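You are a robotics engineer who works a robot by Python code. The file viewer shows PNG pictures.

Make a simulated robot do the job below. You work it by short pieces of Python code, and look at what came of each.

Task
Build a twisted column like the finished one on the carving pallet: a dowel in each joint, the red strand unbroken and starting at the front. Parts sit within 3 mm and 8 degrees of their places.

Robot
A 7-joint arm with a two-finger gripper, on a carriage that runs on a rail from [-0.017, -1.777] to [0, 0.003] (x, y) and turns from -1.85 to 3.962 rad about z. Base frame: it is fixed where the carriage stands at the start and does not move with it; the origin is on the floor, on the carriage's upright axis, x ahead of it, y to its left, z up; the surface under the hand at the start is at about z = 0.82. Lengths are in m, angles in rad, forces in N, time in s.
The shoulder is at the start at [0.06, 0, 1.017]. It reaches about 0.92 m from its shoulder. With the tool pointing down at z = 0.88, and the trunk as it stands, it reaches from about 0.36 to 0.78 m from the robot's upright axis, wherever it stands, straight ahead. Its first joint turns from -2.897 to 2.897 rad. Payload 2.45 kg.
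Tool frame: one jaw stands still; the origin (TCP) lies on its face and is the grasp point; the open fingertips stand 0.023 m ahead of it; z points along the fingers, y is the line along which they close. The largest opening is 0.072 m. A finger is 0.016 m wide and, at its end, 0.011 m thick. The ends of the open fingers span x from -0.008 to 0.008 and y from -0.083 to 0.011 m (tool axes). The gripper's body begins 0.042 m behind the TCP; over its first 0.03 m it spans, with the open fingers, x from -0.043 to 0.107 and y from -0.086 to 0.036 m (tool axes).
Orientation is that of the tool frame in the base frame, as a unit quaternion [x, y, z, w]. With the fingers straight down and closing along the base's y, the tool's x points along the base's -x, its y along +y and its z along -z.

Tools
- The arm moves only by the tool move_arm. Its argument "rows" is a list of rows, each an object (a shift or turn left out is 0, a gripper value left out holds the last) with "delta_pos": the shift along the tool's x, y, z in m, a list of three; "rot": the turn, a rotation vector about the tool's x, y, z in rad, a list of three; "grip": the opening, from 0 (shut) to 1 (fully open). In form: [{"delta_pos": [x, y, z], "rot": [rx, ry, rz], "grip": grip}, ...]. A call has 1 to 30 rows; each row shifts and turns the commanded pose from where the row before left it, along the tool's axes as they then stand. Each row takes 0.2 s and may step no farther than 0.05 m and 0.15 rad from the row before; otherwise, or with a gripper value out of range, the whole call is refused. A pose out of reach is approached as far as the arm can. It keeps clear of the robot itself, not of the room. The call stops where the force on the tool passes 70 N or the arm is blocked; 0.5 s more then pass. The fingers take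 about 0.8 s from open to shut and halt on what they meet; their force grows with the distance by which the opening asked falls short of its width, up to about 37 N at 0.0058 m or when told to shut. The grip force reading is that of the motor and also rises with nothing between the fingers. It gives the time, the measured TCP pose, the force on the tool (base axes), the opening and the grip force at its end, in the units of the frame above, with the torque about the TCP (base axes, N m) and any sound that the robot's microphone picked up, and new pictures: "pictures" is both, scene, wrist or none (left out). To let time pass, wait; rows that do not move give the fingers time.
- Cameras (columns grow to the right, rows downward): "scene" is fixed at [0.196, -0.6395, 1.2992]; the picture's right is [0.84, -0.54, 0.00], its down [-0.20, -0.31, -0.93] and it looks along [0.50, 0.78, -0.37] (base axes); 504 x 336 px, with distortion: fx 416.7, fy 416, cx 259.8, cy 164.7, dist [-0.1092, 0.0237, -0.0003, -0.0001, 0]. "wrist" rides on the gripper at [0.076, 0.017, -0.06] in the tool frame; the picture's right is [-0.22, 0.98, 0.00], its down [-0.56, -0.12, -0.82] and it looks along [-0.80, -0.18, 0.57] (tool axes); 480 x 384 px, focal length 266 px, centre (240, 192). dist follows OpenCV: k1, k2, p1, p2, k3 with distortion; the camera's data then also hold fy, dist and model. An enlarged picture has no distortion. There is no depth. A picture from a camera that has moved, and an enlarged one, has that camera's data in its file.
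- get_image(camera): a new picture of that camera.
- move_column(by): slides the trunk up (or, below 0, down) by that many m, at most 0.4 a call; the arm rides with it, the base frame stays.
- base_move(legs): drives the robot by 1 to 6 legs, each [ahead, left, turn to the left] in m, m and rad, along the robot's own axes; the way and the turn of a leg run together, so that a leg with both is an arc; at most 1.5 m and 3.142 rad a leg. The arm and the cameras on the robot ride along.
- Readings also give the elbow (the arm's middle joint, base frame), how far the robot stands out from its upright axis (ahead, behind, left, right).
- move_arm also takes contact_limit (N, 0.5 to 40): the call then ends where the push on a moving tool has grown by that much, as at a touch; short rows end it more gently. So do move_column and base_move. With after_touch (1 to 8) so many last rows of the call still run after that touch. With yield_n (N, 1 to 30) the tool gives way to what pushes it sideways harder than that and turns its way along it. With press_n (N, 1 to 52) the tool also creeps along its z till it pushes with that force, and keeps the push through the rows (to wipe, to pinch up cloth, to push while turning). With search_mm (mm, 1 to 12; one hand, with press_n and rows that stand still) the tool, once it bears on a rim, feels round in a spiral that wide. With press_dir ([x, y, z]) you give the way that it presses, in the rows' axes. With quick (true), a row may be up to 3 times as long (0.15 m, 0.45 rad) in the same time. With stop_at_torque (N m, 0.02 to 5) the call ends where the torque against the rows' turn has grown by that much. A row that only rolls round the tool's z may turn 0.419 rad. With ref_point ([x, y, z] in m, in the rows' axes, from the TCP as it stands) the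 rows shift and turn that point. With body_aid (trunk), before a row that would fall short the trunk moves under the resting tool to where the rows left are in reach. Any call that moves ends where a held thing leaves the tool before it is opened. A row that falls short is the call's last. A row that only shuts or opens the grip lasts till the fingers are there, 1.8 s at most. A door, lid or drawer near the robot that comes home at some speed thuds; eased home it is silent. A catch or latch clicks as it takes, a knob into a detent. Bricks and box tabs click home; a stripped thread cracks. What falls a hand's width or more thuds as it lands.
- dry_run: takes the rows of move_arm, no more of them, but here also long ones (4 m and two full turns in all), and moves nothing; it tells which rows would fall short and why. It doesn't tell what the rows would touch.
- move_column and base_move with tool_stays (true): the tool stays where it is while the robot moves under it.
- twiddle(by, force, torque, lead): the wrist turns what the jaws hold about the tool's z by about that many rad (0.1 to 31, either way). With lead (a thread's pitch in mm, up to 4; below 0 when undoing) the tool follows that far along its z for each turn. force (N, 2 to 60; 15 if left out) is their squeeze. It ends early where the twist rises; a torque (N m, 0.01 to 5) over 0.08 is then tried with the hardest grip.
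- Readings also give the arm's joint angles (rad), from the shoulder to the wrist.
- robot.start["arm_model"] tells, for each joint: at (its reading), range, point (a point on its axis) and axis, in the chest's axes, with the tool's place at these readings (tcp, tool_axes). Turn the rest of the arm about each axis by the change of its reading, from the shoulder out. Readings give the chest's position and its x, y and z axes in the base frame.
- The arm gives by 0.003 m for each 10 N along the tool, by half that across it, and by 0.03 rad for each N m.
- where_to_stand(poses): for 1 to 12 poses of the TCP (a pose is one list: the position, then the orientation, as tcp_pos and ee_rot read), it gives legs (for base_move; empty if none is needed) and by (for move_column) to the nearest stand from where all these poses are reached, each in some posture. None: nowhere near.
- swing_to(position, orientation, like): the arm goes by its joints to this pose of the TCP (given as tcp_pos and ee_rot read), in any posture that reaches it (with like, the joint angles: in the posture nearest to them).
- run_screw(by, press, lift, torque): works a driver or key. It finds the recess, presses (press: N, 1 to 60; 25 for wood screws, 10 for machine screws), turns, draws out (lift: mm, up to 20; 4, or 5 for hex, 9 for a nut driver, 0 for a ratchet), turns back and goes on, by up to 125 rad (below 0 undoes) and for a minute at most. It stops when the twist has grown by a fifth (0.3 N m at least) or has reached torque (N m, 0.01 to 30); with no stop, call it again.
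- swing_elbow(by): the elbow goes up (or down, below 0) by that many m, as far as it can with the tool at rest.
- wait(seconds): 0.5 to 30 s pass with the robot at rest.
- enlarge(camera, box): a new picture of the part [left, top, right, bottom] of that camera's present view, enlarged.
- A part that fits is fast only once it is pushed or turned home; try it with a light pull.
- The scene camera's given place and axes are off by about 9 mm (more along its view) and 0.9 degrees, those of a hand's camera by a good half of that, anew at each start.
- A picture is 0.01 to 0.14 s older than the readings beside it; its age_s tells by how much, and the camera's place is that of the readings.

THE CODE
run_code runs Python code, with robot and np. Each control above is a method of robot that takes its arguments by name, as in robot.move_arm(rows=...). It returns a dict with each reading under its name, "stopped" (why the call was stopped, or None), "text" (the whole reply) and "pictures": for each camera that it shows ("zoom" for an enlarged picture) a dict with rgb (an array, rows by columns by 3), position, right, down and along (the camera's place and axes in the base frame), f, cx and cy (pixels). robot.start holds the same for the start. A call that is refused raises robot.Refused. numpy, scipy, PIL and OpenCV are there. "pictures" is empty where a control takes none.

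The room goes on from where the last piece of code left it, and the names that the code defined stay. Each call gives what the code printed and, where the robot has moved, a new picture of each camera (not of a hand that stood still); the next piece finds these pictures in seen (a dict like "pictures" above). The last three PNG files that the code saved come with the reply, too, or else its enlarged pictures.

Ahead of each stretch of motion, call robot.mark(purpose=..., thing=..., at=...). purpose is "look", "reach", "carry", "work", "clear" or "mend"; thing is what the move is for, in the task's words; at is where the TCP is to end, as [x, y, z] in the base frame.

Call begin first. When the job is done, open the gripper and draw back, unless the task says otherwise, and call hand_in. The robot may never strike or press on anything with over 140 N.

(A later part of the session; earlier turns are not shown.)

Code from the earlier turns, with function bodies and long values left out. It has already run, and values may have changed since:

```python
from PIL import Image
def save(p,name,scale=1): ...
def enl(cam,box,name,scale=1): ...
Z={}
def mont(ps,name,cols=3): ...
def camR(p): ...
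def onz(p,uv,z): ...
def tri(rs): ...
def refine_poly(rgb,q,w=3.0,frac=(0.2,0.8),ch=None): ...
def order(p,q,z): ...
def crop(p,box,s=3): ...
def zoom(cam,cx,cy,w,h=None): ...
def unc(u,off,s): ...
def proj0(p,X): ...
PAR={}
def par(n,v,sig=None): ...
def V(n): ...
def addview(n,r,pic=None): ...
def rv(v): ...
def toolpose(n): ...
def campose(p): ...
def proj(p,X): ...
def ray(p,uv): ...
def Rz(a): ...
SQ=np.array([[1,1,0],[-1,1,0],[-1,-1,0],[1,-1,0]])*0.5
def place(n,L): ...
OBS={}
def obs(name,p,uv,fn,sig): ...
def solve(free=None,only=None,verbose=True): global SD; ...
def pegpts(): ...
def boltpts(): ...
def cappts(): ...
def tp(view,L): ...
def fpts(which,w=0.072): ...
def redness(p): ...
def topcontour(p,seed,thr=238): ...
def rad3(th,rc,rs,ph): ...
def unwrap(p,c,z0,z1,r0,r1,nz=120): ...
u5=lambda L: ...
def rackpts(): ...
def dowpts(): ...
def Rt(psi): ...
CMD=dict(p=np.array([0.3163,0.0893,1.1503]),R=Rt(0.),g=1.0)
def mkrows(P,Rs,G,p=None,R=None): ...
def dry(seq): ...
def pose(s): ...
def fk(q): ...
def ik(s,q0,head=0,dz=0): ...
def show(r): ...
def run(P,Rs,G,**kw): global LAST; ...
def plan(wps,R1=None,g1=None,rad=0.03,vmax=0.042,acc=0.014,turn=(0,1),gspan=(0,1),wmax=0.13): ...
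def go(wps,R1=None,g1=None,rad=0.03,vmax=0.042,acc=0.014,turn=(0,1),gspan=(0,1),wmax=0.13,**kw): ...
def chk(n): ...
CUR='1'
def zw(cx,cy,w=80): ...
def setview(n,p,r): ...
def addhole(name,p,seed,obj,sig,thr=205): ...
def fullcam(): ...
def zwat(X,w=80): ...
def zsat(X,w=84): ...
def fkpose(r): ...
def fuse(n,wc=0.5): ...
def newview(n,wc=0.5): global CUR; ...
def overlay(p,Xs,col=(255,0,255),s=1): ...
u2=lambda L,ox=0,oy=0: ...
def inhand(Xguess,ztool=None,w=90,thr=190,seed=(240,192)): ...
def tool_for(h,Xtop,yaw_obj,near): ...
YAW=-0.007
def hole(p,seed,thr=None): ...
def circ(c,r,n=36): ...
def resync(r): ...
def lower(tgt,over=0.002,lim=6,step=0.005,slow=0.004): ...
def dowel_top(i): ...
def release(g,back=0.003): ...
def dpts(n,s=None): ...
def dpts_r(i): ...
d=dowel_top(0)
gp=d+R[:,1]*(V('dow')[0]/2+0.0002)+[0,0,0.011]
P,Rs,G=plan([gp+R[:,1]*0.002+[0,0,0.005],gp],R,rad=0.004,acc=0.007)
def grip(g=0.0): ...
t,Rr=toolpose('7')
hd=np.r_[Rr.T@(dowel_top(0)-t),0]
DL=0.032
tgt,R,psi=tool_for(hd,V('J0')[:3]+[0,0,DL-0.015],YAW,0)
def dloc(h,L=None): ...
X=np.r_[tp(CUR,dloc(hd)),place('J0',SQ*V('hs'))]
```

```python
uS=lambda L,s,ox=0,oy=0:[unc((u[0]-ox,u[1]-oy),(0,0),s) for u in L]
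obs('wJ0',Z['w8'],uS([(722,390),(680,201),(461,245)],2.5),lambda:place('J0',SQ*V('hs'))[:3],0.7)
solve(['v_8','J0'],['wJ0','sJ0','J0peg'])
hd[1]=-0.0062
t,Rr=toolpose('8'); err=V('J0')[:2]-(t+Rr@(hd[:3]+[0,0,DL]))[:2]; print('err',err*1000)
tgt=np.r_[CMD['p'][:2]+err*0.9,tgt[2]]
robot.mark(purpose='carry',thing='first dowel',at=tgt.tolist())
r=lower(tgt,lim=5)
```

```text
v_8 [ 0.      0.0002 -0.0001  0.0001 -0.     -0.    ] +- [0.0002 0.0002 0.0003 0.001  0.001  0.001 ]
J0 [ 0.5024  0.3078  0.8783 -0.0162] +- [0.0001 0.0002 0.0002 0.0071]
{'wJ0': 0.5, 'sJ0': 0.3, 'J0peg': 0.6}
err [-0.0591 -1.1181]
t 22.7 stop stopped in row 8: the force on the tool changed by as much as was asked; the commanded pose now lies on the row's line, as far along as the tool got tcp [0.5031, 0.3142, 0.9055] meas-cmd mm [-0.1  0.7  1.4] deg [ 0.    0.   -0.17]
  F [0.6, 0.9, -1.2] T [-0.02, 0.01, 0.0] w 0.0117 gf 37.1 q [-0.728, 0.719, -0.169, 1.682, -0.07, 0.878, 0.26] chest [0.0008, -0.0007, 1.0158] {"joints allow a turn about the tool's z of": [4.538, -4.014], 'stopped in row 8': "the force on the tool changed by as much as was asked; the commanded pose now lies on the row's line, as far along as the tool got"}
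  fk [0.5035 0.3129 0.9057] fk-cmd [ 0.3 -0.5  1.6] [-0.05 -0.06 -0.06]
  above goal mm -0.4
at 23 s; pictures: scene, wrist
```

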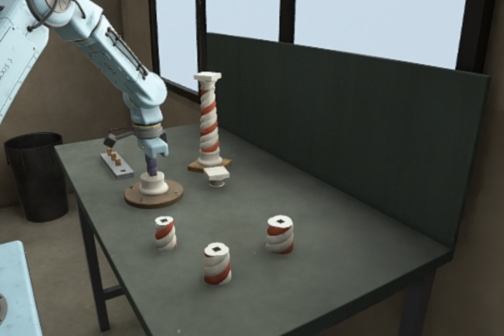

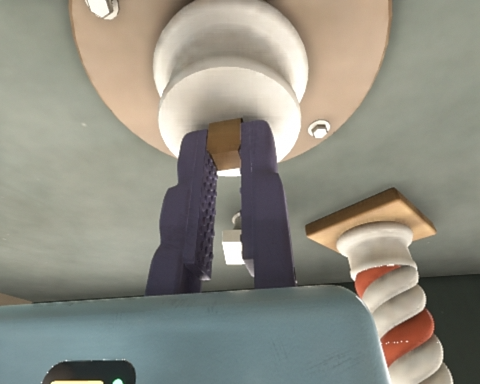

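```python
robot.mark(purpose='clear',thing='first dowel',at=(CMD['p']+[0,0.003,0.001]).tolist())
release(0.32)
RED=dict(C=np.radians(270),B=np.radians(180),A=0.)
def wrap(a): return (a+np.pi)%(2*np.pi)-np.pi
turnC=wrap(np.pi+YAW-(V('C')[3]+RED['C'])); print(np.degrees(turnC))
R=Rt(-turnC); gp=V('C')[:3]+R[:,1]*0.0259+[0,0,0.023-0.0305]
hov=gp+R[:,1]*0.005+[0,0,0.05]
robot.mark(purpose='reach',thing='thick drum',at=gp.tolist())
r=go([CMD['p']+[0,0.001,0.055],hov+[0,0,0.035],hov],R,g1=1.0,gspan=(0.2,1),rad=[0.03,0.03],turn=(0.04,0.98),wmax=0.148)
newview('9',0.3)
Z['wC9']=zwat(V('C')[:3],90); addhole('wC9',Z['wC9'],(240,192),'C',1.0); print(V('C'))
Z['s9']=zsat(V('C')[:3])
mont([overlay(Z['wC9'],place('C',SQ*V('hs')),s=2),overlay(Z['s9'],np.r_[place('C',SQ*V('hs')),tp(CUR,fpts(['f+','f-','m+','m-']))],s=2)],'a9.png',2)
```

```text
t 23.6 stop None tcp [0.5032, 0.317, 0.9065] meas-cmd mm [ 0.   0.5 -0.2] deg [ 0.    0.11 -0.17]
  F [-0.2, -0.8, -0.4] T [0.05, -0.01, -0.02] w 0.0226 gf 0.0 q [-0.733, 0.721, -0.169, 1.676, -0.072, 0.885, 0.264] chest [0.0008, -0.0006, 1.0159] {"joints allow a turn about the tool's z of": [4.538, -4.014]}
-98.9282794799273
t 27.8 stop None tcp [0.6063, -0.0586, 0.9217] meas-cmd mm [-1.3  0.5 -0.9] deg [0.07 0.09 0.15]
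  F [0.6, 0.1, -0.3] T [-0.01, 0.01, 0.0] w 0.0714 gf 0.2 q [0.276, 0.716, 0.255, 1.642, -0.48, 0.949, -1.906] chest [0.0008, -0.0007, 1.0159] {"joints allow a turn about the tool's z of": [6.283, -1.396]}
view 9 [ 0.607  -0.0591  0.922 ] fk-cmd [-0.9  0.  -0.9] [0.06 0.03 0.26] pic-cmd [0.4 0.4 0.1] [0.13 0.05 0.33]
wC9 centre [ 0.6392 -0.0543  0.8801] yaw 8.67
[ 0.6381 -0.0544  0.8801  0.1488]
at 28 s; pictures: scene, wrist
```

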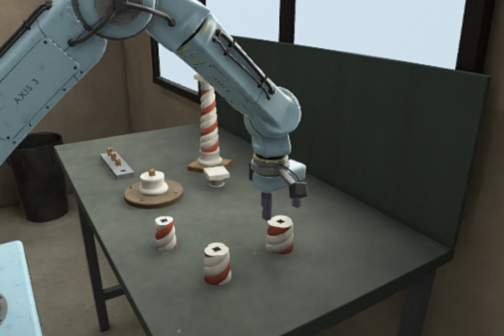

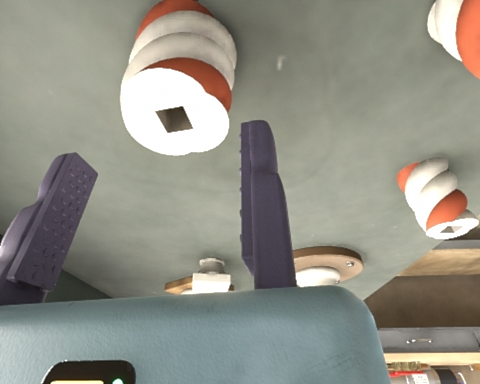

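View /workdir/runs/start0/a9.png

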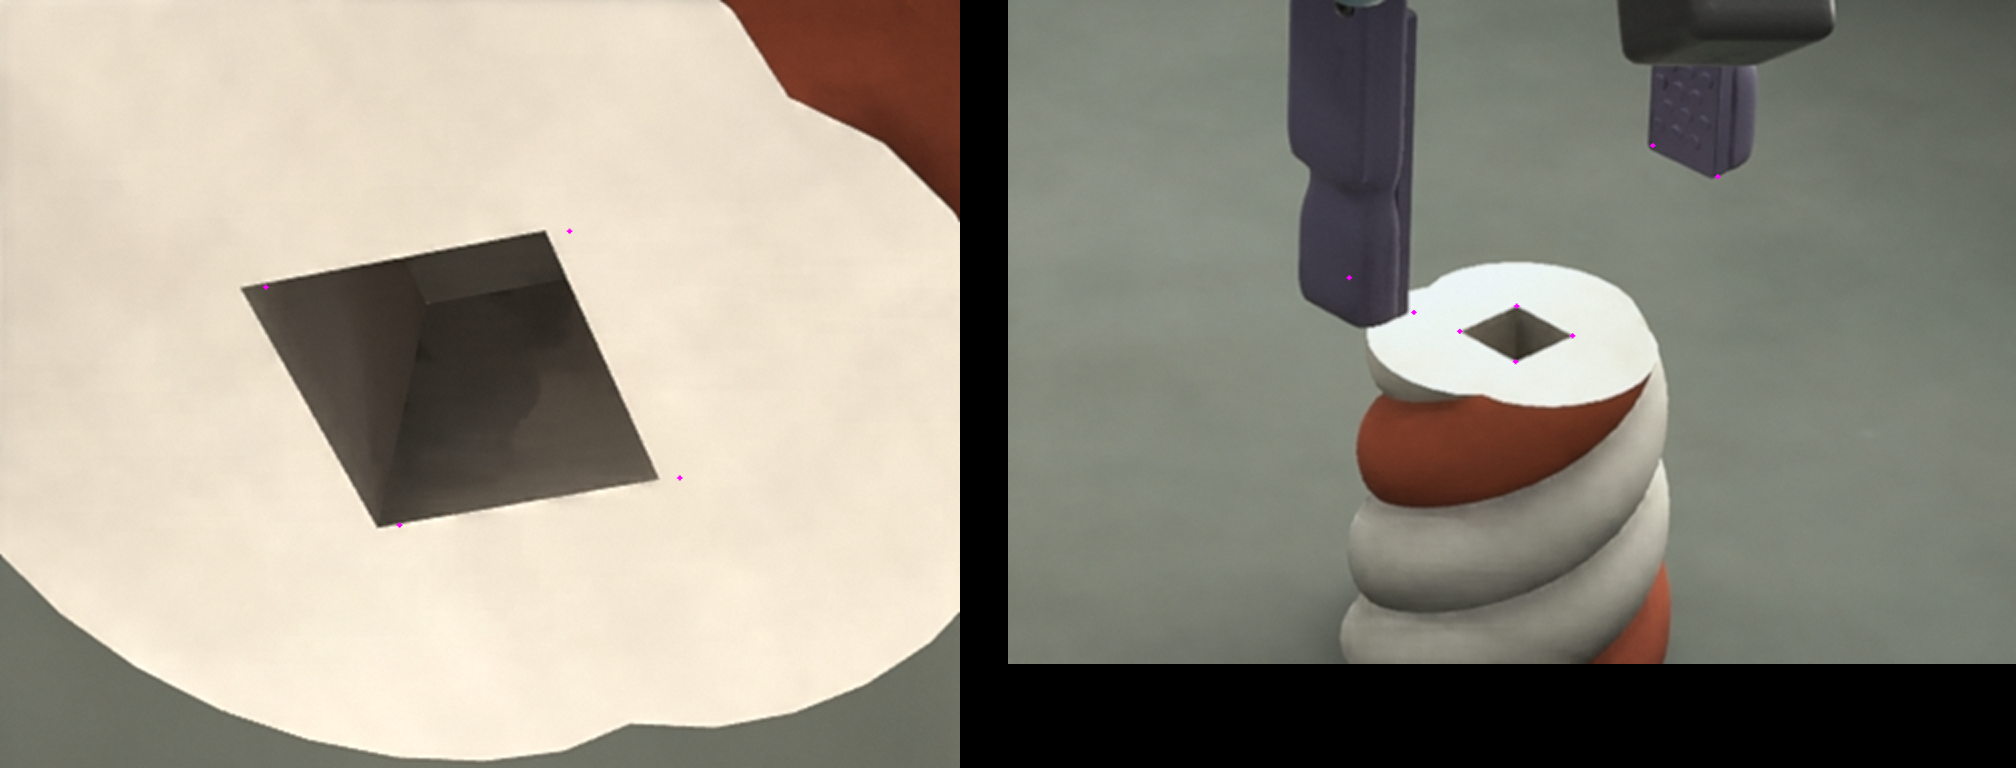

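```python
obs('sf9',Z['s9'],u2([(1410,313),(1716,178),(1649,147)],1008),lambda:tp('9',fpts(['f+','m+','m-'],0.0716)),1.0)
solve(verbose=['wc','sc','C','A','B','J0','v_9','hs','fing'])
t,Rr=toolpose('9'); bias=t-CMD['p']; print('bias',bias)
R=CMD['R']; gp=V('C')[:3]+R[:,1]*0.0262+[0,0,0.023-0.0305]-bias*[0.7,0.7,0.5]
robot.mark(purpose='reach',thing='thick drum',at=gp.tolist())
P,Rs,G=plan([gp+R[:,1]*0.003+[0,0,0.008],gp],R,rad=0.006,acc=0.008)
r=run(P+[gp],Rs+[R],G+[0.0])
newview('10',0.3)
hC,p=inhand(V('C')[:3])
s=zsat(V('C')[:3]-[0,0,0.03]); mont([p,s,Z['sC']],'a10.png')
```

```text
sc [ 0.0024  0.0076  0.0051 -0.0027  0.012  -0.0106] +- [0.0008 0.0009 0.001  0.0009 0.0009 0.0008]
wc [-0.0035  0.0003  0.0026  0.0032  0.0078 -0.0026] +- [0.0002 0.0005 0.0004 0.0012 0.0012 0.0009]
hs [0.0136] +- [0.]
A [ 0.442   0.0698  0.8803 -0.0111] +- [0.0002 0.0002 0.0006 0.0065]
B [ 0.4834 -0.0763  0.8803  0.066 ] +- [0.0003 0.0003 0.0006 0.0071]
C [ 0.6388 -0.0543  0.8801  0.1513] +- [0.0003 0.0003 0.0006 0.0046]
fing [0.0077 0.0005 0.023 ] +- [0.0001 0.0002 0.0005]
J0 [ 0.5025  0.3078  0.8783 -0.0158] +- [0.0002 0.0003 0.0006 0.0072]
v_9 [-0.0002  0.     -0.     -0.      0.0002 -0.0001] +- [0.0003 0.0003 0.0002 0.001  0.001  0.001 ]
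{'sA': 0.4, 'wA': 0.3, 'sB': 0.2, 'wB': 0.3, 'sC': 0.3, 'wC': 0.5, 'sbase': 0.3, 'wbase': 0.7, 'eqh': 0.5, 'speg': 0.6, 'wpeg': 0.3, 'sbolt': 0.3, 'wbolt': 0.4, 'scap': 0.6, 'wcap': 0.5, 'stab': 0.4, 'wtab': 0.4, 'wf2': 0.6, 'wf1': 0.4, 'sf': 0.5, 'srack': 0.7, 'racktab': 0.1, 'sdow': 0.3, 'wbase1': 0.3, 'sbase1': 0.4, 'b1z': 0.5, 'sf1': 0.6, 'wcap1': 0.4, 'wbase2': 0.2, 'wcap2': 0.4, 'sf2': 0.6, 'sJ0': 0.4, 'wd0': 0.3, 'wd1': 0.4, 'wd2': 0.4, 'wr6': 0.7, 'sf6': 1.4, 'J0peg': 0.5, 'wd07': 0.3, 'wr7': 0.7, 'wJ0': 0.4, 'wC9': 0.4, 'sf9': 0.8}
bias [-0.0008  0.     -0.0007]
t 30.1 stop None tcp [0.6127, -0.0594, 0.8725] meas-cmd mm [-0.8 -1.  -0.4] deg [-0.09  0.07  0.08]
  F [0.2, 0.0, 0.6] T [0.02, 0.04, -0.02] w 0.0519 gf 36.8 q [0.262, 0.805, 0.237, 1.639, -0.48, 0.85, -1.852] chest [0.0008, -0.0007, 1.0159] {"joints allow a turn about the tool's z of": [6.283, -1.396]}
view 10 [ 0.6129 -0.0594  0.8728] fk-cmd [-0.8 -1.3 -0.2] [-0.02  0.11  0.03] pic-cmd [ 0.2 -0.7 -0.1] [-0.05 -0.01  0.24]
 inhand z fixed [ -0.13 -26.15  -7.35] [0.62] rms 0.3
 inhand z free [  0.11 -26.02  -7.51] [0.62] rms 0.13
 inhand 6dof [  0.07 -26.04  -7.48] [ 0.65  0.11 -0.04] rms 0.06
 px [[-300.8, 25.0], [-228.3, 132.1], [-410.0, 152.4], [-502.3, 50.2]]
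at 30 s; pictures: scene, wrist, a10.png
```

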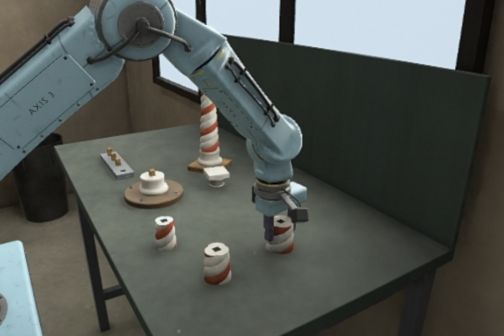

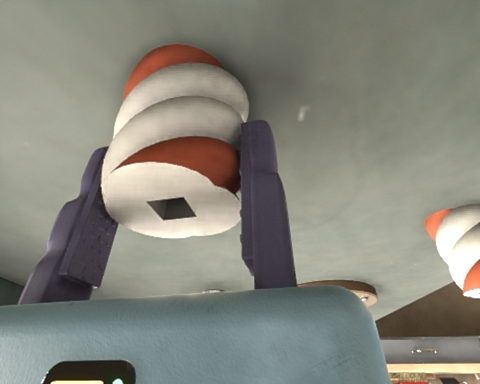

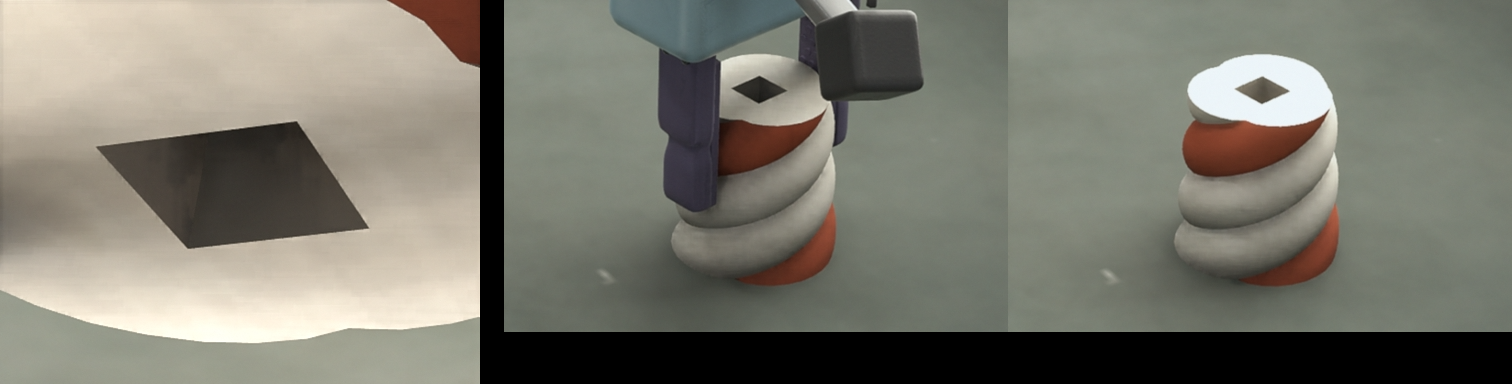

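```python
YAW=-0.009
def carry_drum(name,h,J,near,lift,vn,turn=(0.06,0.96),via=[]):
    tgt,R,psi=tool_for(h,V(J)[:3]+[0,0,0.06],YAW,near); print('goal',tgt,np.degrees(psi))
    robot.mark(purpose='carry',thing=name,at=tgt.tolist())
    psi0=np.arctan2(-CMD['R'][0,1],CMD['R'][1,1])
    go([CMD['p']+[0,0,lift]]+via+[tgt+[0,0,0.062],tgt+[0,0,0.029]],[0,0,psi-psi0],rad=[0.06]+[0.08]*len(via)+[0.03],turn=turn,wmax=0.148)
    newview(vn,0.3); t,Rr=toolpose(CUR); h2,p=inhand(t+Rr@h[:3])
    return tgt,h2
def drumview(h,J,r0,name):
    t,Rr=toolpose(CUR); c=t+Rr@h[:3]; s=zsat(V(J)[:3]+[0,0,0.04]); w=zwat(V(J)[:3]+[0,0,0.035],200)
    X=np.r_[circ(c-[0,0,0.06],r0),circ(V(J)[:3],r0),place(J,SQ*0.013+[0,0,0.0155]),place(J,SQ*0.013),tp(CUR,SQ*V('hs')+h[:3])]
    mont([overlay(w,X,s=2.2),crop(overlay(s,X,s=3),(400,50,1150,950),1)],name,2); print('axis error mm',(c-V(J)[:3])[:2]*1000)
    return s,w
tgt,hC2=carry_drum('thick drum',hC,'J0',0,0.10,'11')
_=drumview(hC2,'J0',0.028,'a11.png')
```

```text
goal [0.5023 0.3339 0.9309] 0.1072385477988535
t 34.5 stop None tcp [0.5017, 0.3337, 0.9591] meas-cmd mm [-0.6 -0.2 -0.8] deg [-0.11  0.23  0.12]
  F [0.0, 0.2, -1.8] T [0.04, -0.03, -0.01] w 0.0519 gf 36.7 q [-0.73, 0.658, -0.126, 1.597, -0.18, 1.044, 0.283] chest [0.0009, -0.0007, 1.0164] {"joints allow a turn about the tool's z of": [4.538, -3.84]}
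view 11 [0.5016 0.334  0.9601] fk-cmd [-1.   0.2  0.3] [0.05 0.04 0.12] pic-cmd [-0.9 -1.  -0.1] [0.04 0.11 0.42]
 inhand z fixed [ -0.13 -26.15  -7.35] [0.63] rms 0.28
 inhand z free [  0.06 -26.05  -7.48] [0.62] rms 0.17
 inhand 6dof [  0.01 -26.08  -7.44] [ 0.67  0.16 -0.03] rms 0.06
 px [[-300.8, 25.0], [-228.5, 131.9], [-410.0, 152.5], [-502.3, 50.3]]
axis error mm [-0.6375  0.106 ]
at 35 s; pictures: scene, wrist
```

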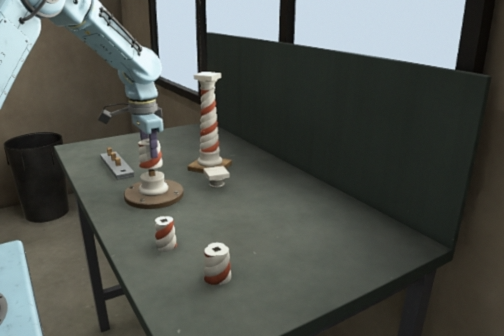

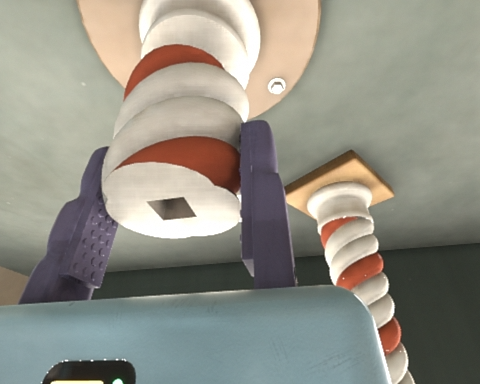

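View /workdir/runs/start0/a11.png

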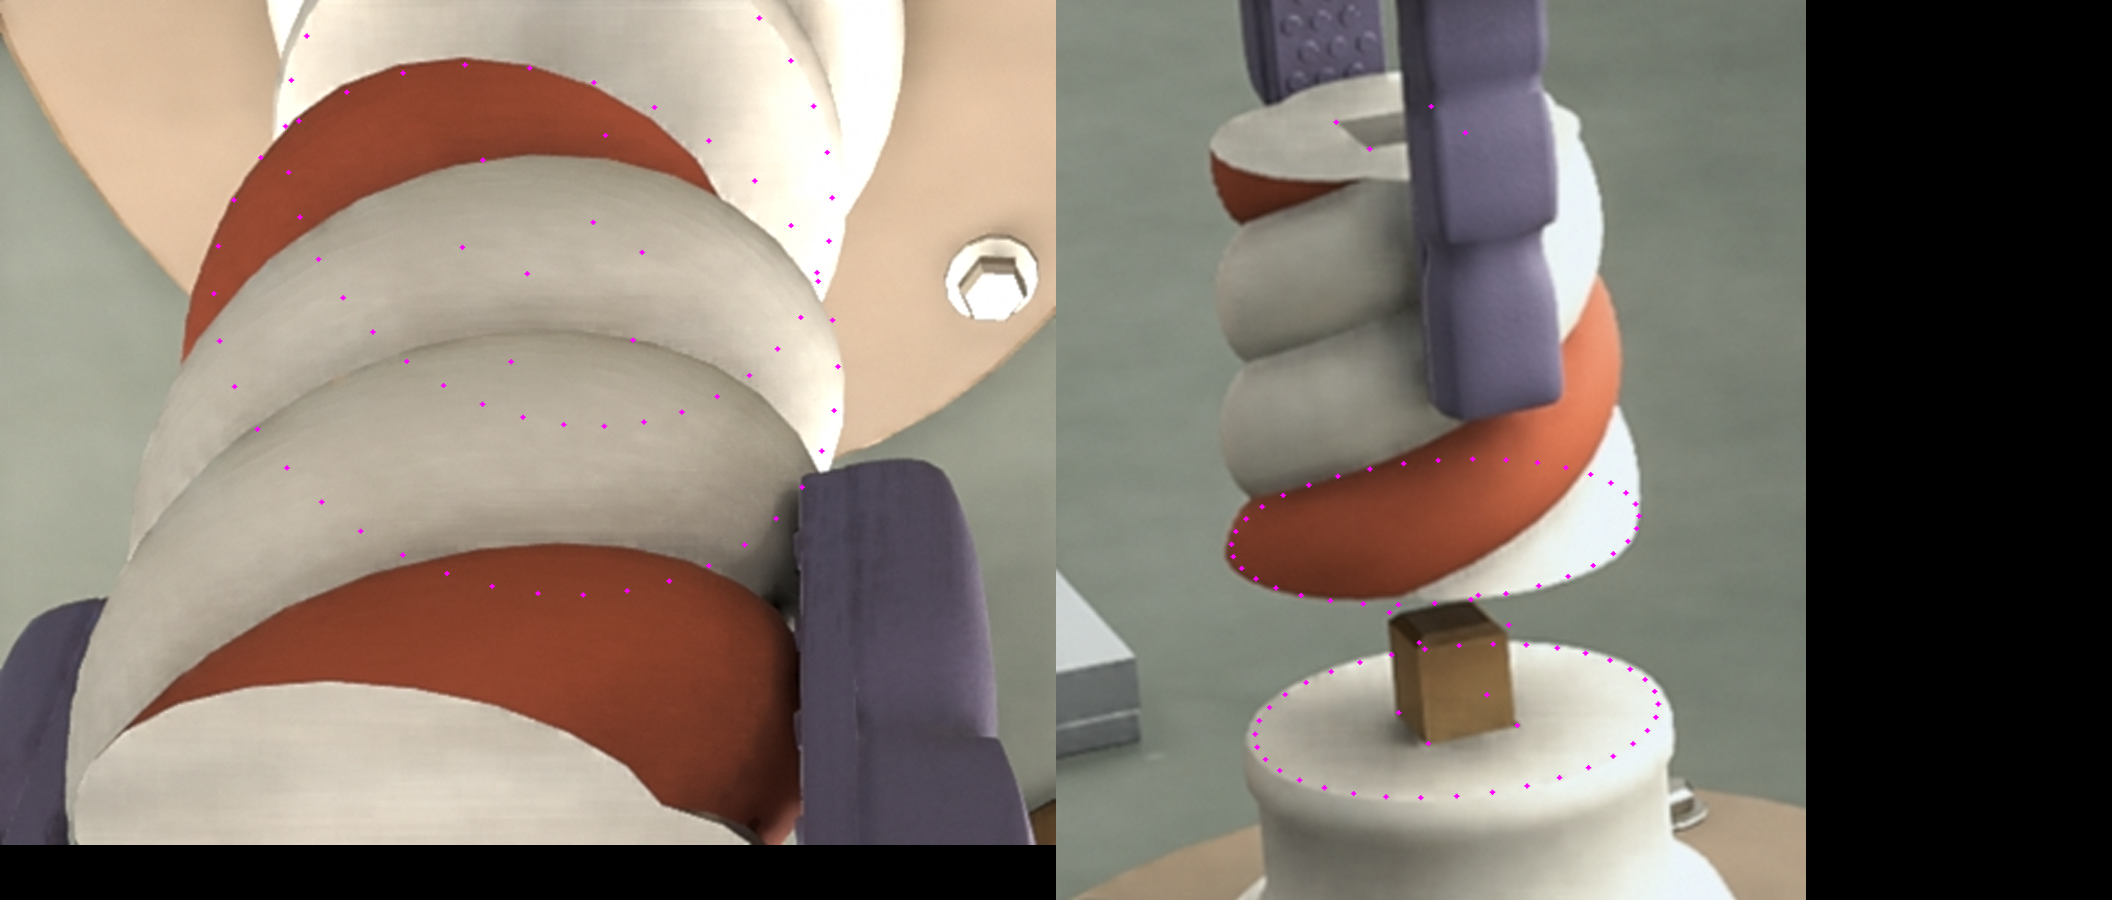

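```python
tgt=tgt+[0.0003,0,0]
robot.mark(purpose='carry',thing='thick drum',at=tgt.tolist())
r=lower(tgt)
newview('12',0.3); t,Rr=toolpose(CUR); h,p=inhand(t+Rr@hC[:3]); print(t+Rr@h[:3])
mont([crop(zsat(V('J0')[:3]+[0,0,0.02]),(100,0,400,332),3)],'a12.png',1)
```

```text
t 36.8 stop None tcp [0.5019, 0.3354, 0.9308] meas-cmd mm [-0.7  1.5  1.9] deg [-0.11  0.11  0.12]
  F [-1.1, 0.6, 2.6] T [0.05, 0.01, -0.02] w 0.0519 gf 36.0 q [-0.726, 0.702, -0.119, 1.618, -0.152, 0.967, 0.302] chest [0.0007, -0.0008, 1.0164] {"joints allow a turn about the tool's z of": [4.538, -3.84]}
  fk [0.5019 0.3348 0.93  ] fk-cmd [-0.8  0.8  1.1] [-0.    0.05  0.18]
  above goal mm -0.9
view 12 [0.5021 0.3345 0.9297] fk-cmd [-0.8  0.8  1.1] [-0.    0.05  0.18] pic-cmd [-1.5  0.2  2.3] [-0.09  0.05  0.43]
 inhand z fixed [ -0.11 -26.15  -7.35] [0.62] rms 0.29
 inhand z free [  0.07 -26.05  -7.48] [0.62] rms 0.2
 inhand 6dof [  0.01 -26.08  -7.43] [ 0.66  0.18 -0.06] rms 0.06
 px [[-300.9, 24.8], [-228.5, 131.9], [-410.1, 152.4], [-502.3, 50.2]]
[0.5023 0.3084 0.937 ]
at 37 s; pictures: scene, wrist, a12.png
```

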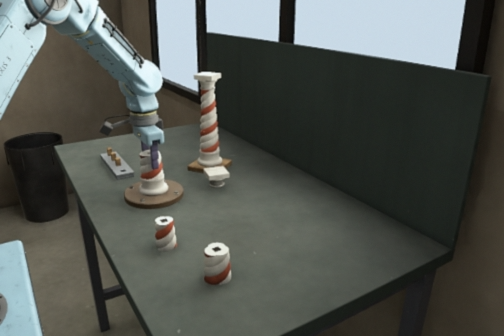

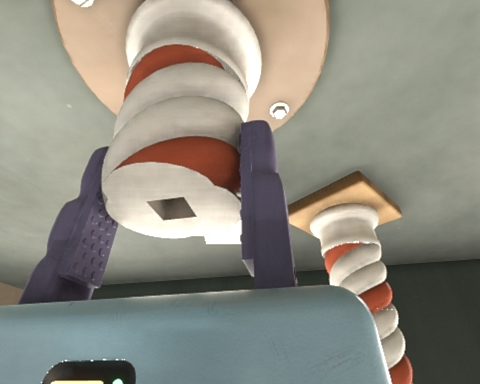

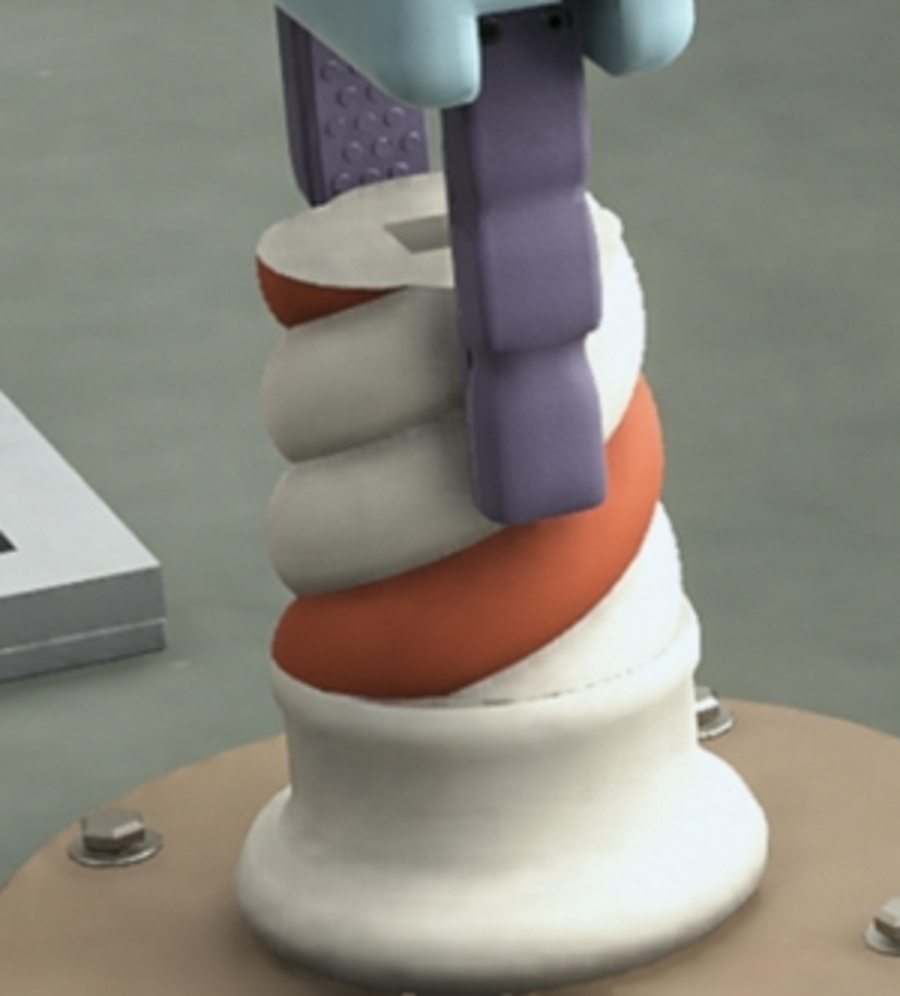

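```python
par('J1',np.r_[0.5023,0.3081,0.9379,YAW])
robot.mark(purpose='clear',thing='thick drum',at=(CMD['p']+[0,0.003,0.001]).tolist())
release(0.88)
def reach_dowel(i,name,lift,vn,R=None,bias=(0.0008,0,0),via=None,rad=None):
    R=Rt(V('rack')[3]) if R is None else R; d=dowel_top(i)
    gp=d+R[:,1]*0.0066-R[:,2]*0.011-np.array(bias)
    robot.mark(purpose='reach',thing=name,at=gp.tolist())
    hov=gp+R[:,1]*0.003+[0,0,0.022]
    top=CMD['p']+CMD['R'][:,1]*0.002+[0,0,lift]
    r=go([top]+(via or [])+[hov+[0,0,0.05],hov],R,g1=0.36,gspan=(0.55,1),rad=rad or [0.03]+[0.05]*len(via or [])+[0.03],vmax=0.04,turn=(0.15,0.95))
    newview(vn,0.3); w=zwat(d-[0,0,0.008],110); Z['w'+vn]=w
    mont([overlay(w,dpts_r(i),s=2)],'a%s.png'%vn,1); return gp
gp=reach_dowel(1,'second dowel',0.065,'13',via=[np.array([0.49,0.45,0.99])])
s=zsat(V('J1')[:3]); addhole('sJ1',s,proj(s,V('J1')[:3])[0],'J1',0.6)
```

```text
t 37.9 stop None tcp [0.5018, 0.3374, 0.9296] meas-cmd mm [-0.8  0.5 -0.3] deg [-0.11  0.11  0.12]
  F [0.0, 0.5, 0.7] T [-0.01, 0.0, 0.01] w 0.0632 gf 0.2 q [-0.728, 0.705, -0.119, 1.613, -0.152, 0.969, 0.304] chest [0.0008, -0.0008, 1.0164] {"joints allow a turn about the tool's z of": [4.538, -3.84]}
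t 40.5 stop None tcp [0.4719, 0.5429, 0.8914] meas-cmd mm [-2.   0.7  0.2] deg [-0.11  0.    0.14]
  F [0.1, 0.0, 0.1] T [-0.01, -0.01, 0.01] w 0.026 gf 0.1 q [-0.967, 1.066, -0.112, 0.962, -0.26, 1.319, 0.497] chest [0.0007, -0.0007, 1.0164] {"joints allow a turn about the tool's z of": [3.665, -3.84]}
view 13 [0.4727 0.5425 0.8914] fk-cmd [-1.6  0.4  0.3] [0.04 0.04 0.23] pic-cmd [-1.7 -2.2  0.1] [-0.15 -0.05  0.4 ]
sJ1 centre [0.5026 0.3089 0.9379] yaw -0.11
at 40 s; pictures: scene, wrist, a13.png
```

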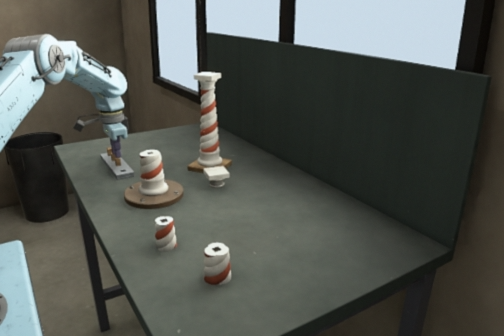

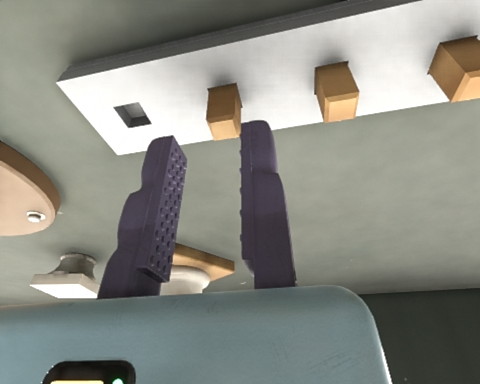

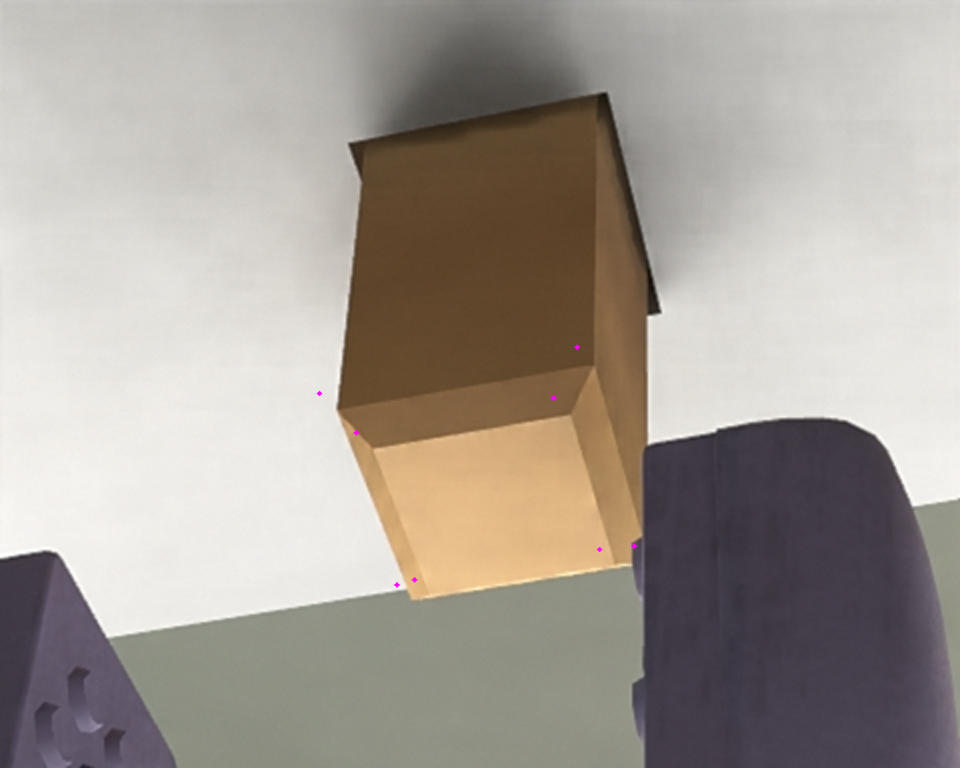

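```python
def relview(vn): PAR['v_'+vn][2]=np.array([.001,.001,.0005,.001,.001,.001])
relview('13')
obs('wd13',Z['w13'],u2([(411,601),(337,409),(595,365),(374,448),(571,414)]),lambda:dpts_r(1)[[3,2,1,6,5]],1.0)
solve(['v_13'],['wd13'])
def take_dowel(i,name,vn):
    t,Rr=toolpose(CUR); bias=t-CMD['p']; print('bias',bias*1000); R=CMD['R']; d=dowel_top(i)
    gp=d+R[:,1]*0.0066-R[:,2]*0.011-bias*0.8
    robot.mark(purpose='reach',thing=name,at=gp.tolist())
    P,Rs,G=plan([gp+R[:,1]*0.002+[0,0,0.004],gp],R,rad=0.004,acc=0.007)
    run(P+[gp],Rs+[R],G+[0.0]); newview(vn,0.3); relview(vn)
    Z['w'+vn]=zw(228,135,110); h=np.array([0,-0.0062,0.011,0])
    mont([overlay(Z['w'+vn],tp(CUR,dloc(h)),s=2)],'a%s.png'%vn,1)
Z['wd3']=zwat(dowel_top(3)-[0,0,0.008],100)
take_dowel(1,'second dowel','14')
```

```text
v_13 [-0.0009 -0.0007 -0.0004 -0.      0.0001  0.0001] +- [0.0003 0.0001 0.0004 0.001  0.001  0.001 ]
{'wd13': 0.5}
bias [-1.9928 -0.3865 -0.1696]
t 42.2 stop None tcp [0.4758, 0.5392, 0.8681] meas-cmd mm [-0.4 -0.3 -1.2] deg [-0.11  0.11  0.14]
  F [0.1, 1.1, 0.2] T [-0.02, 0.05, 0.01] w 0.0118 gf 36.7 q [-0.958, 1.093, -0.106, 0.977, -0.244, 1.269, 0.508] chest [0.0008, -0.0007, 1.0164] {"joints allow a turn about the tool's z of": [3.316, -3.84]}
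view 14 [0.4757 0.5392 0.8687] fk-cmd [-0.8 -0.4 -0.9] [-0.01  0.14  0.18] pic-cmd [-0.8  0.  -0.2] [-0.04  0.04  0.37]
at 42 s; pictures: scene, wrist, a14.png
```

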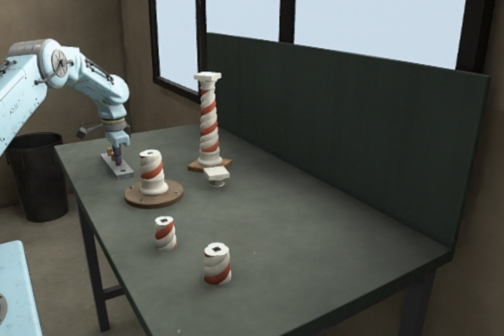

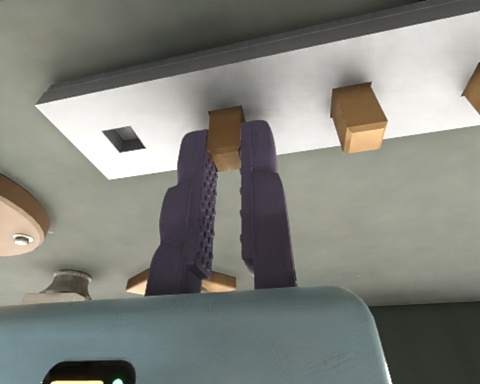

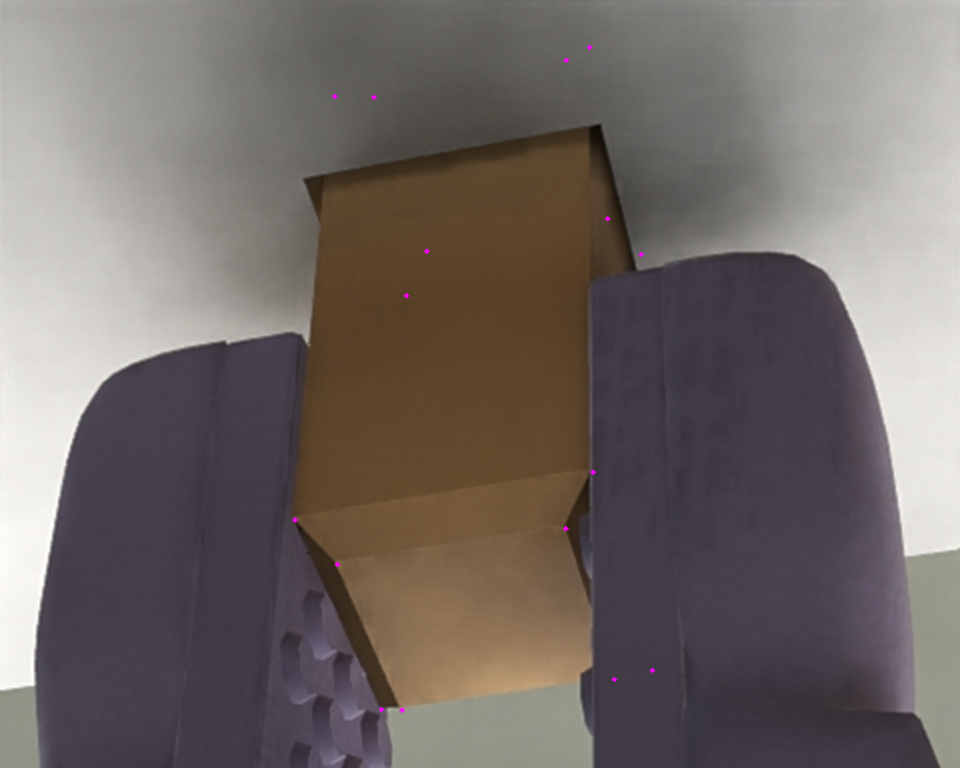

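```python
DL=0.0315
def carry_dowel(name,h,J,vn):
    tgt,R,psi=tool_for(h,V(J)[:3]+[0,0,DL-0.015],YAW,0)
    robot.mark(purpose='carry',thing=name,at=tgt.tolist())
    p=CMD['p']; apex=tgt+[0,0,0.055]
    go([p+[0,0,0.08],np.r_[0.6*tgt[:2]+0.4*p[:2],apex[2]],apex,tgt+[0,0,0.027]],R,rad=[0.05,0.05,0.022],vmax=0.04,acc=0.012)
    look_dowel(h,J,vn); return tgt
def look_dowel(h,J,vn,L=None):
    newview(vn,0.3); relview(vn)
    X=np.r_[tp(CUR,dloc(h) if L is None else L),place(J,SQ*V('hs'))]
    Z['w'+vn]=zwat(V(J)[:3]+[0,0,0.022],150); s=Z['s'+vn]=zsat(V(J)[:3]+[0,0,0.02])
    mont([overlay(Z['w'+vn],X,s=2.5),crop(overlay(s,X,s=4),(650,200,1350,1160),1)],'a%s.png'%vn,2)
    Image.open('a%s.png'%vn).crop((0,0,1900,960)).save('a%s.png'%vn)
hd=np.array([0.0006,-0.0062,0.0105,0])
tgt=carry_dowel('second dowel',hd,'J1','15')
```

```text
t 45.0 stop None tcp [0.5023, 0.3158, 0.9905] meas-cmd mm [-0.7  1.5 -1.4] deg [-0.11  0.12  0.29]
  F [-0.8, -0.1, 0.0] T [0.03, -0.01, -0.02] w 0.0118 gf 37.1 q [-0.723, 0.595, -0.155, 1.606, -0.194, 1.112, 0.234] chest [0.0013, 0.0005, 1.0153] {"joints allow a turn about the tool's z of": [4.538, -3.84]}
view 15 [0.5022 0.315  0.9918] fk-cmd [-1.1  1.1 -0.1] [0.02 0.04 0.3 ] pic-cmd [-1.6  0.4  0.6] [-0.11  0.08  0.5 ]
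at 45 s; pictures: scene, wrist, a15.png
```

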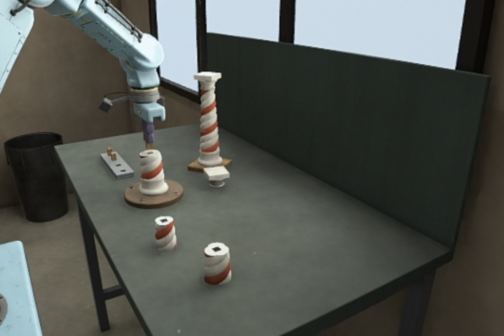

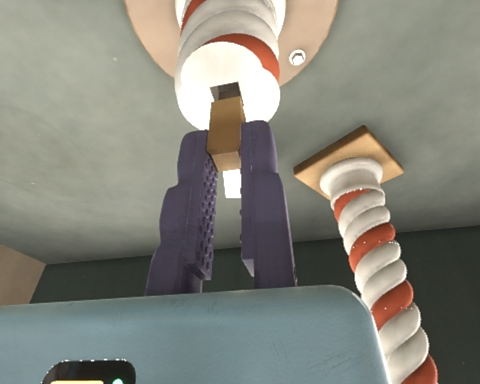

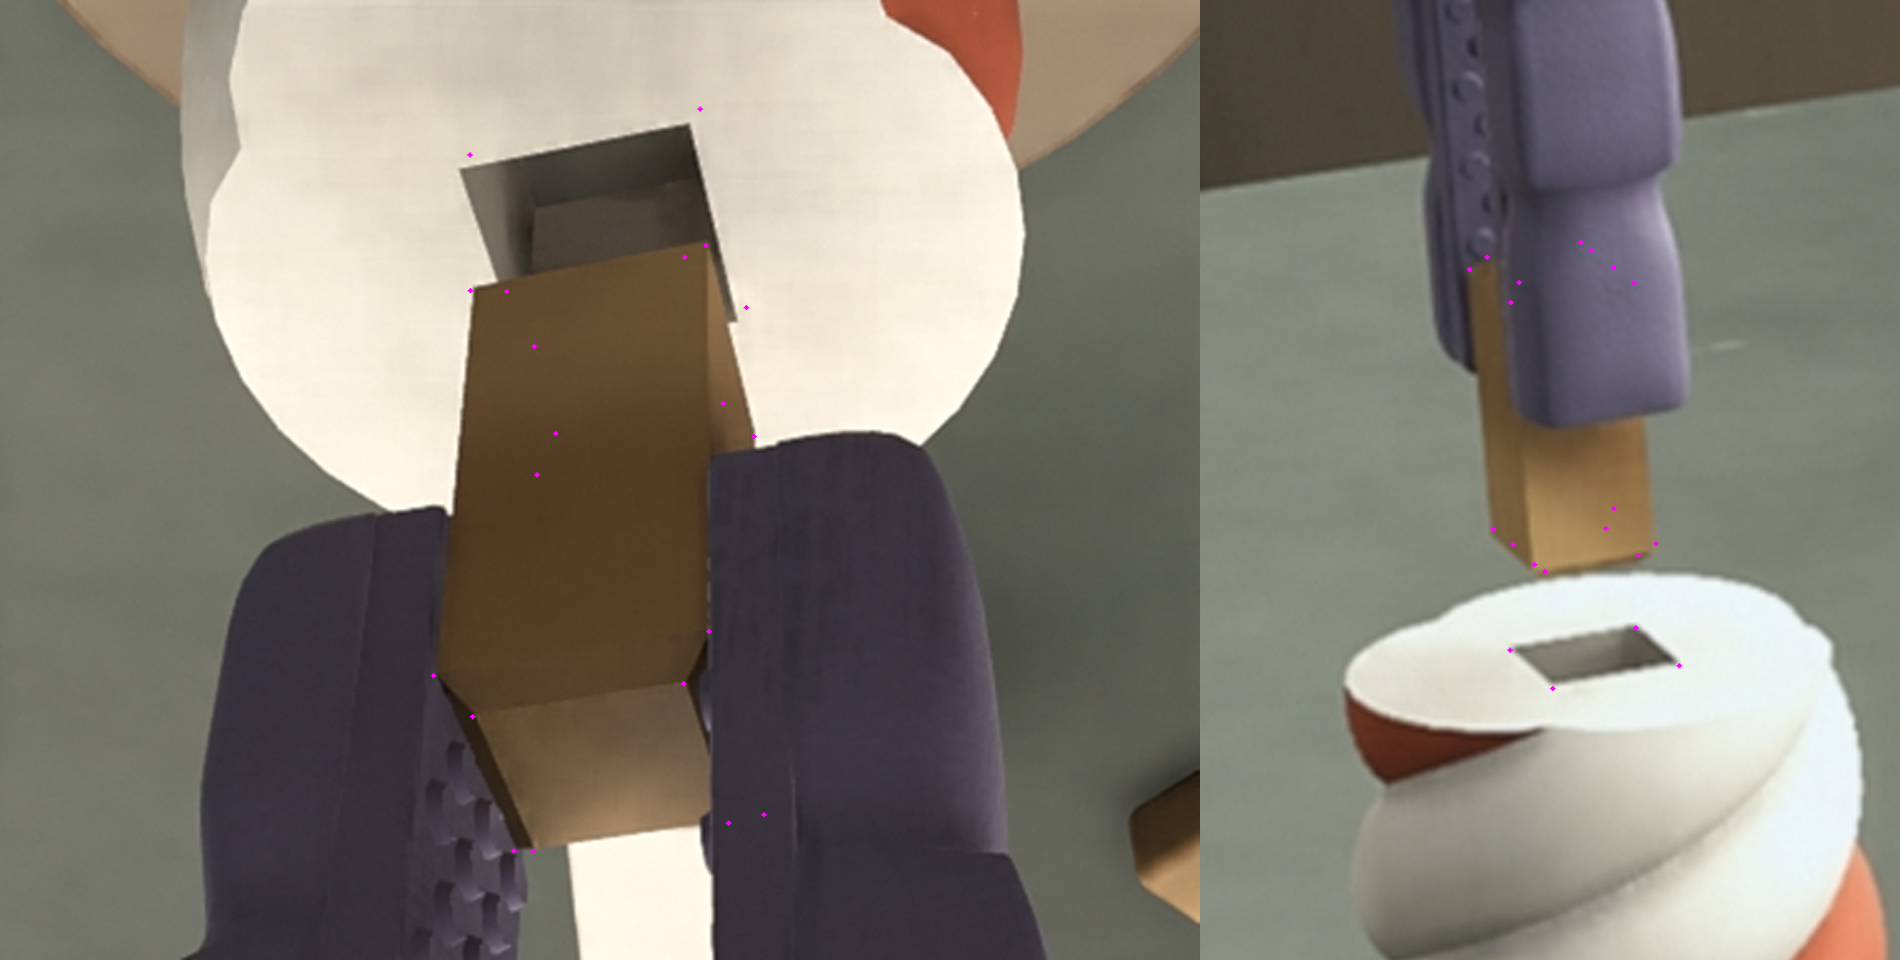

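```python
DL=0.032
def fit_dowel(vn,J,h,holepx,dw,dwi,ds,dsi,Lfn=None):
    par('h'+vn,h[:3],[0.0008,0.0004,0.0008]); Lfn=Lfn or dloc
    PAR[J][2]=np.array([0.0006,0.0006,0.0004,0.01])
    obs('wh'+vn,Z['w'+vn],uS(holepx,2.5),lambda:place(J,SQ*V('hs'))[:len(holepx)],0.7)
    obs('wd'+vn,Z['w'+vn],uS(dw,2.5),lambda:tp(vn,Lfn(V('h'+vn))[dwi]),0.7)
    obs('sd'+vn,Z['s'+vn],uS(ds,4,1200-650,-200),lambda:tp(vn,Lfn(V('h'+vn))[dsi]),0.7)
    solve(['v_'+vn,J,'h'+vn],['wh'+vn,'wd'+vn,'sd'+vn,'s'+J])
    tip=tp(vn,Lfn(V('h'+vn))[12:16]).mean(0); err=V(J)[:3]-tip; print('err mm',err*1000)
    return CMD['p']+err*[0.9,0.9,1]-[0,0,0.015]
# dloc order (tool frame): 0(+x,+y) 1(-x,+y) 2(-x,-y) 3(+x,-y); rings: top, upper shoulder, lower shoulder, bottom
tgt=fit_dowel('15','J1',hd,[(737,321),(690,123),(459,169)],[(707,241),(473,288),(437,675),(476,714),(686,682)],[8,11,7,3,0],[(1532,568),(1654,547),(1490,532)],[11,10,8])
robot.mark(purpose='carry',thing='second dowel',at=tgt.tolist())
r=lower(tgt,lim=5)
```

```text
v_15 [-0.0005  0.0008  0.0001  0.      0.0001  0.    ] +- [0.0002 0.0005 0.0003 0.001  0.001  0.001 ]
J1 [ 0.5024  0.3082  0.9382 -0.009 ] +- [0.0002 0.0005 0.0002 0.0056]
h15 [ 0.0002 -0.0062  0.0109] +- [0.0002 0.0001 0.0002]
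{'wh15': 0.5, 'wd15': 0.5, 'sd15': 0.4, 'sJ1': 0.4}
err mm [  0.9679  -1.4945 -10.8448]
t 46.9 stop None tcp [0.5038, 0.315, 0.9646] meas-cmd mm [-0.   2.1  0.5] deg [ 0.    0.   -0.17]
  F [-0.8, 0.7, 0.5] T [0.03, 0.01, 0.0] w 0.0118 gf 36.5 q [-0.717, 0.63, -0.152, 1.635, -0.162, 1.035, 0.257] chest [0.0012, 0.0005, 1.0153] {"joints allow a turn about the tool's z of": [4.538, -3.84]}
  fk [0.5034 0.3136 0.9647] fk-cmd [-0.4  0.6  0.7] [-0.    0.   -0.27]
  above goal mm -1.3
at 47 s; pictures: scene, wrist
```

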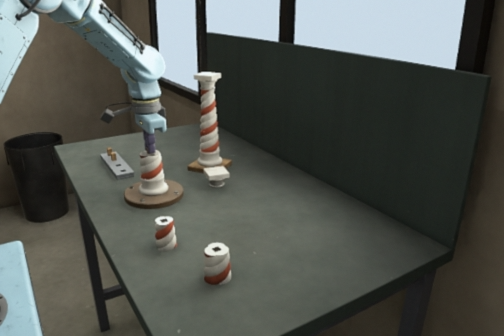

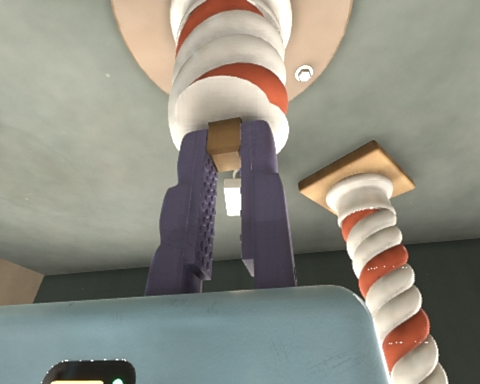

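```python
robot.mark(purpose='clear',thing='second dowel',at=(CMD['p']+[0,0.003,0.001]).tolist())
release(0.32)
turnB=wrap(np.pi+YAW-(V('B')[3]+RED['B'])); print(np.degrees(turnB))
R=Rt(-turnB); gp=V('B')[:3]+R[:,1]*0.023+[0,0,0.023-0.0305]
hov=gp+R[:,1]*0.006+[0,0,0.05]
robot.mark(purpose='reach',thing='middle drum',at=gp.tolist())
r=go([CMD['p']+[0,0.001,0.055],hov+[0,0,0.035],hov],R,g1=0.92,gspan=(0.2,1),rad=[0.03,0.03])
newview('16',0.3); relview('16')
Z['wB16']=zwat(V('B')[:3],90); addhole('wB16',Z['wB16'],(240,192),'B',1.0); print(V('B'))
Z['s16']=zsat(V('B')[:3]); s=zsat(V('J1')[:3])
mont([overlay(s,np.r_[place('J1',SQ*0.013+[0,0,0.0145]),place('J1',SQ*0.013)],s=2),overlay(Z['s16'],np.r_[place('B',SQ*V('hs')),tp(CUR,fpts(['f+','f-']))],s=2)],'a16.png',2)
Image.open('a16.png').crop((150,0,1900,664)).save('a16.png')
```

```text
t 47.9 stop None tcp [0.5028, 0.3178, 0.9646] meas-cmd mm [-1.1  1.9 -0.5] deg [ 0.    0.   -0.17]
  F [0.1, -0.6, 1.0] T [0.02, -0.01, 0.0] w 0.0228 gf 0.0 q [-0.721, 0.634, -0.152, 1.628, -0.164, 1.04, 0.26] chest [0.0012, 0.0005, 1.0153] {"joints allow a turn about the tool's z of": [4.538, -3.84]}
-4.2985626007164015
t 51.1 stop None tcp [0.4803, -0.0491, 0.9234] meas-cmd mm [-0.9 -1.7  0.6] deg [ 0.11  0.12 -0.06]
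  F [0.2, 0.1, -0.3] T [0.03, 0.01, 0.0] w 0.0663 gf 0.1 q [-0.01, 0.48, -0.159, 2.11, -0.03, 0.651, -0.487] chest [0.0013, 0.0005, 1.0153] {"joints allow a turn about the tool's z of": [5.76, -3.316]}
view 16 [ 0.4808 -0.0485  0.923 ] fk-cmd [-0.6 -1.5  0.3] [-0.01  0.01 -0.17] pic-cmd [-1.1 -2.4  2.7] [-0.1 -0.1  0. ]
wB16 centre [ 0.4829 -0.0768  0.8803] yaw 3.78
[ 0.4834 -0.0763  0.8803  0.066 ]
at 51 s; pictures: scene, wrist, a16.png
```

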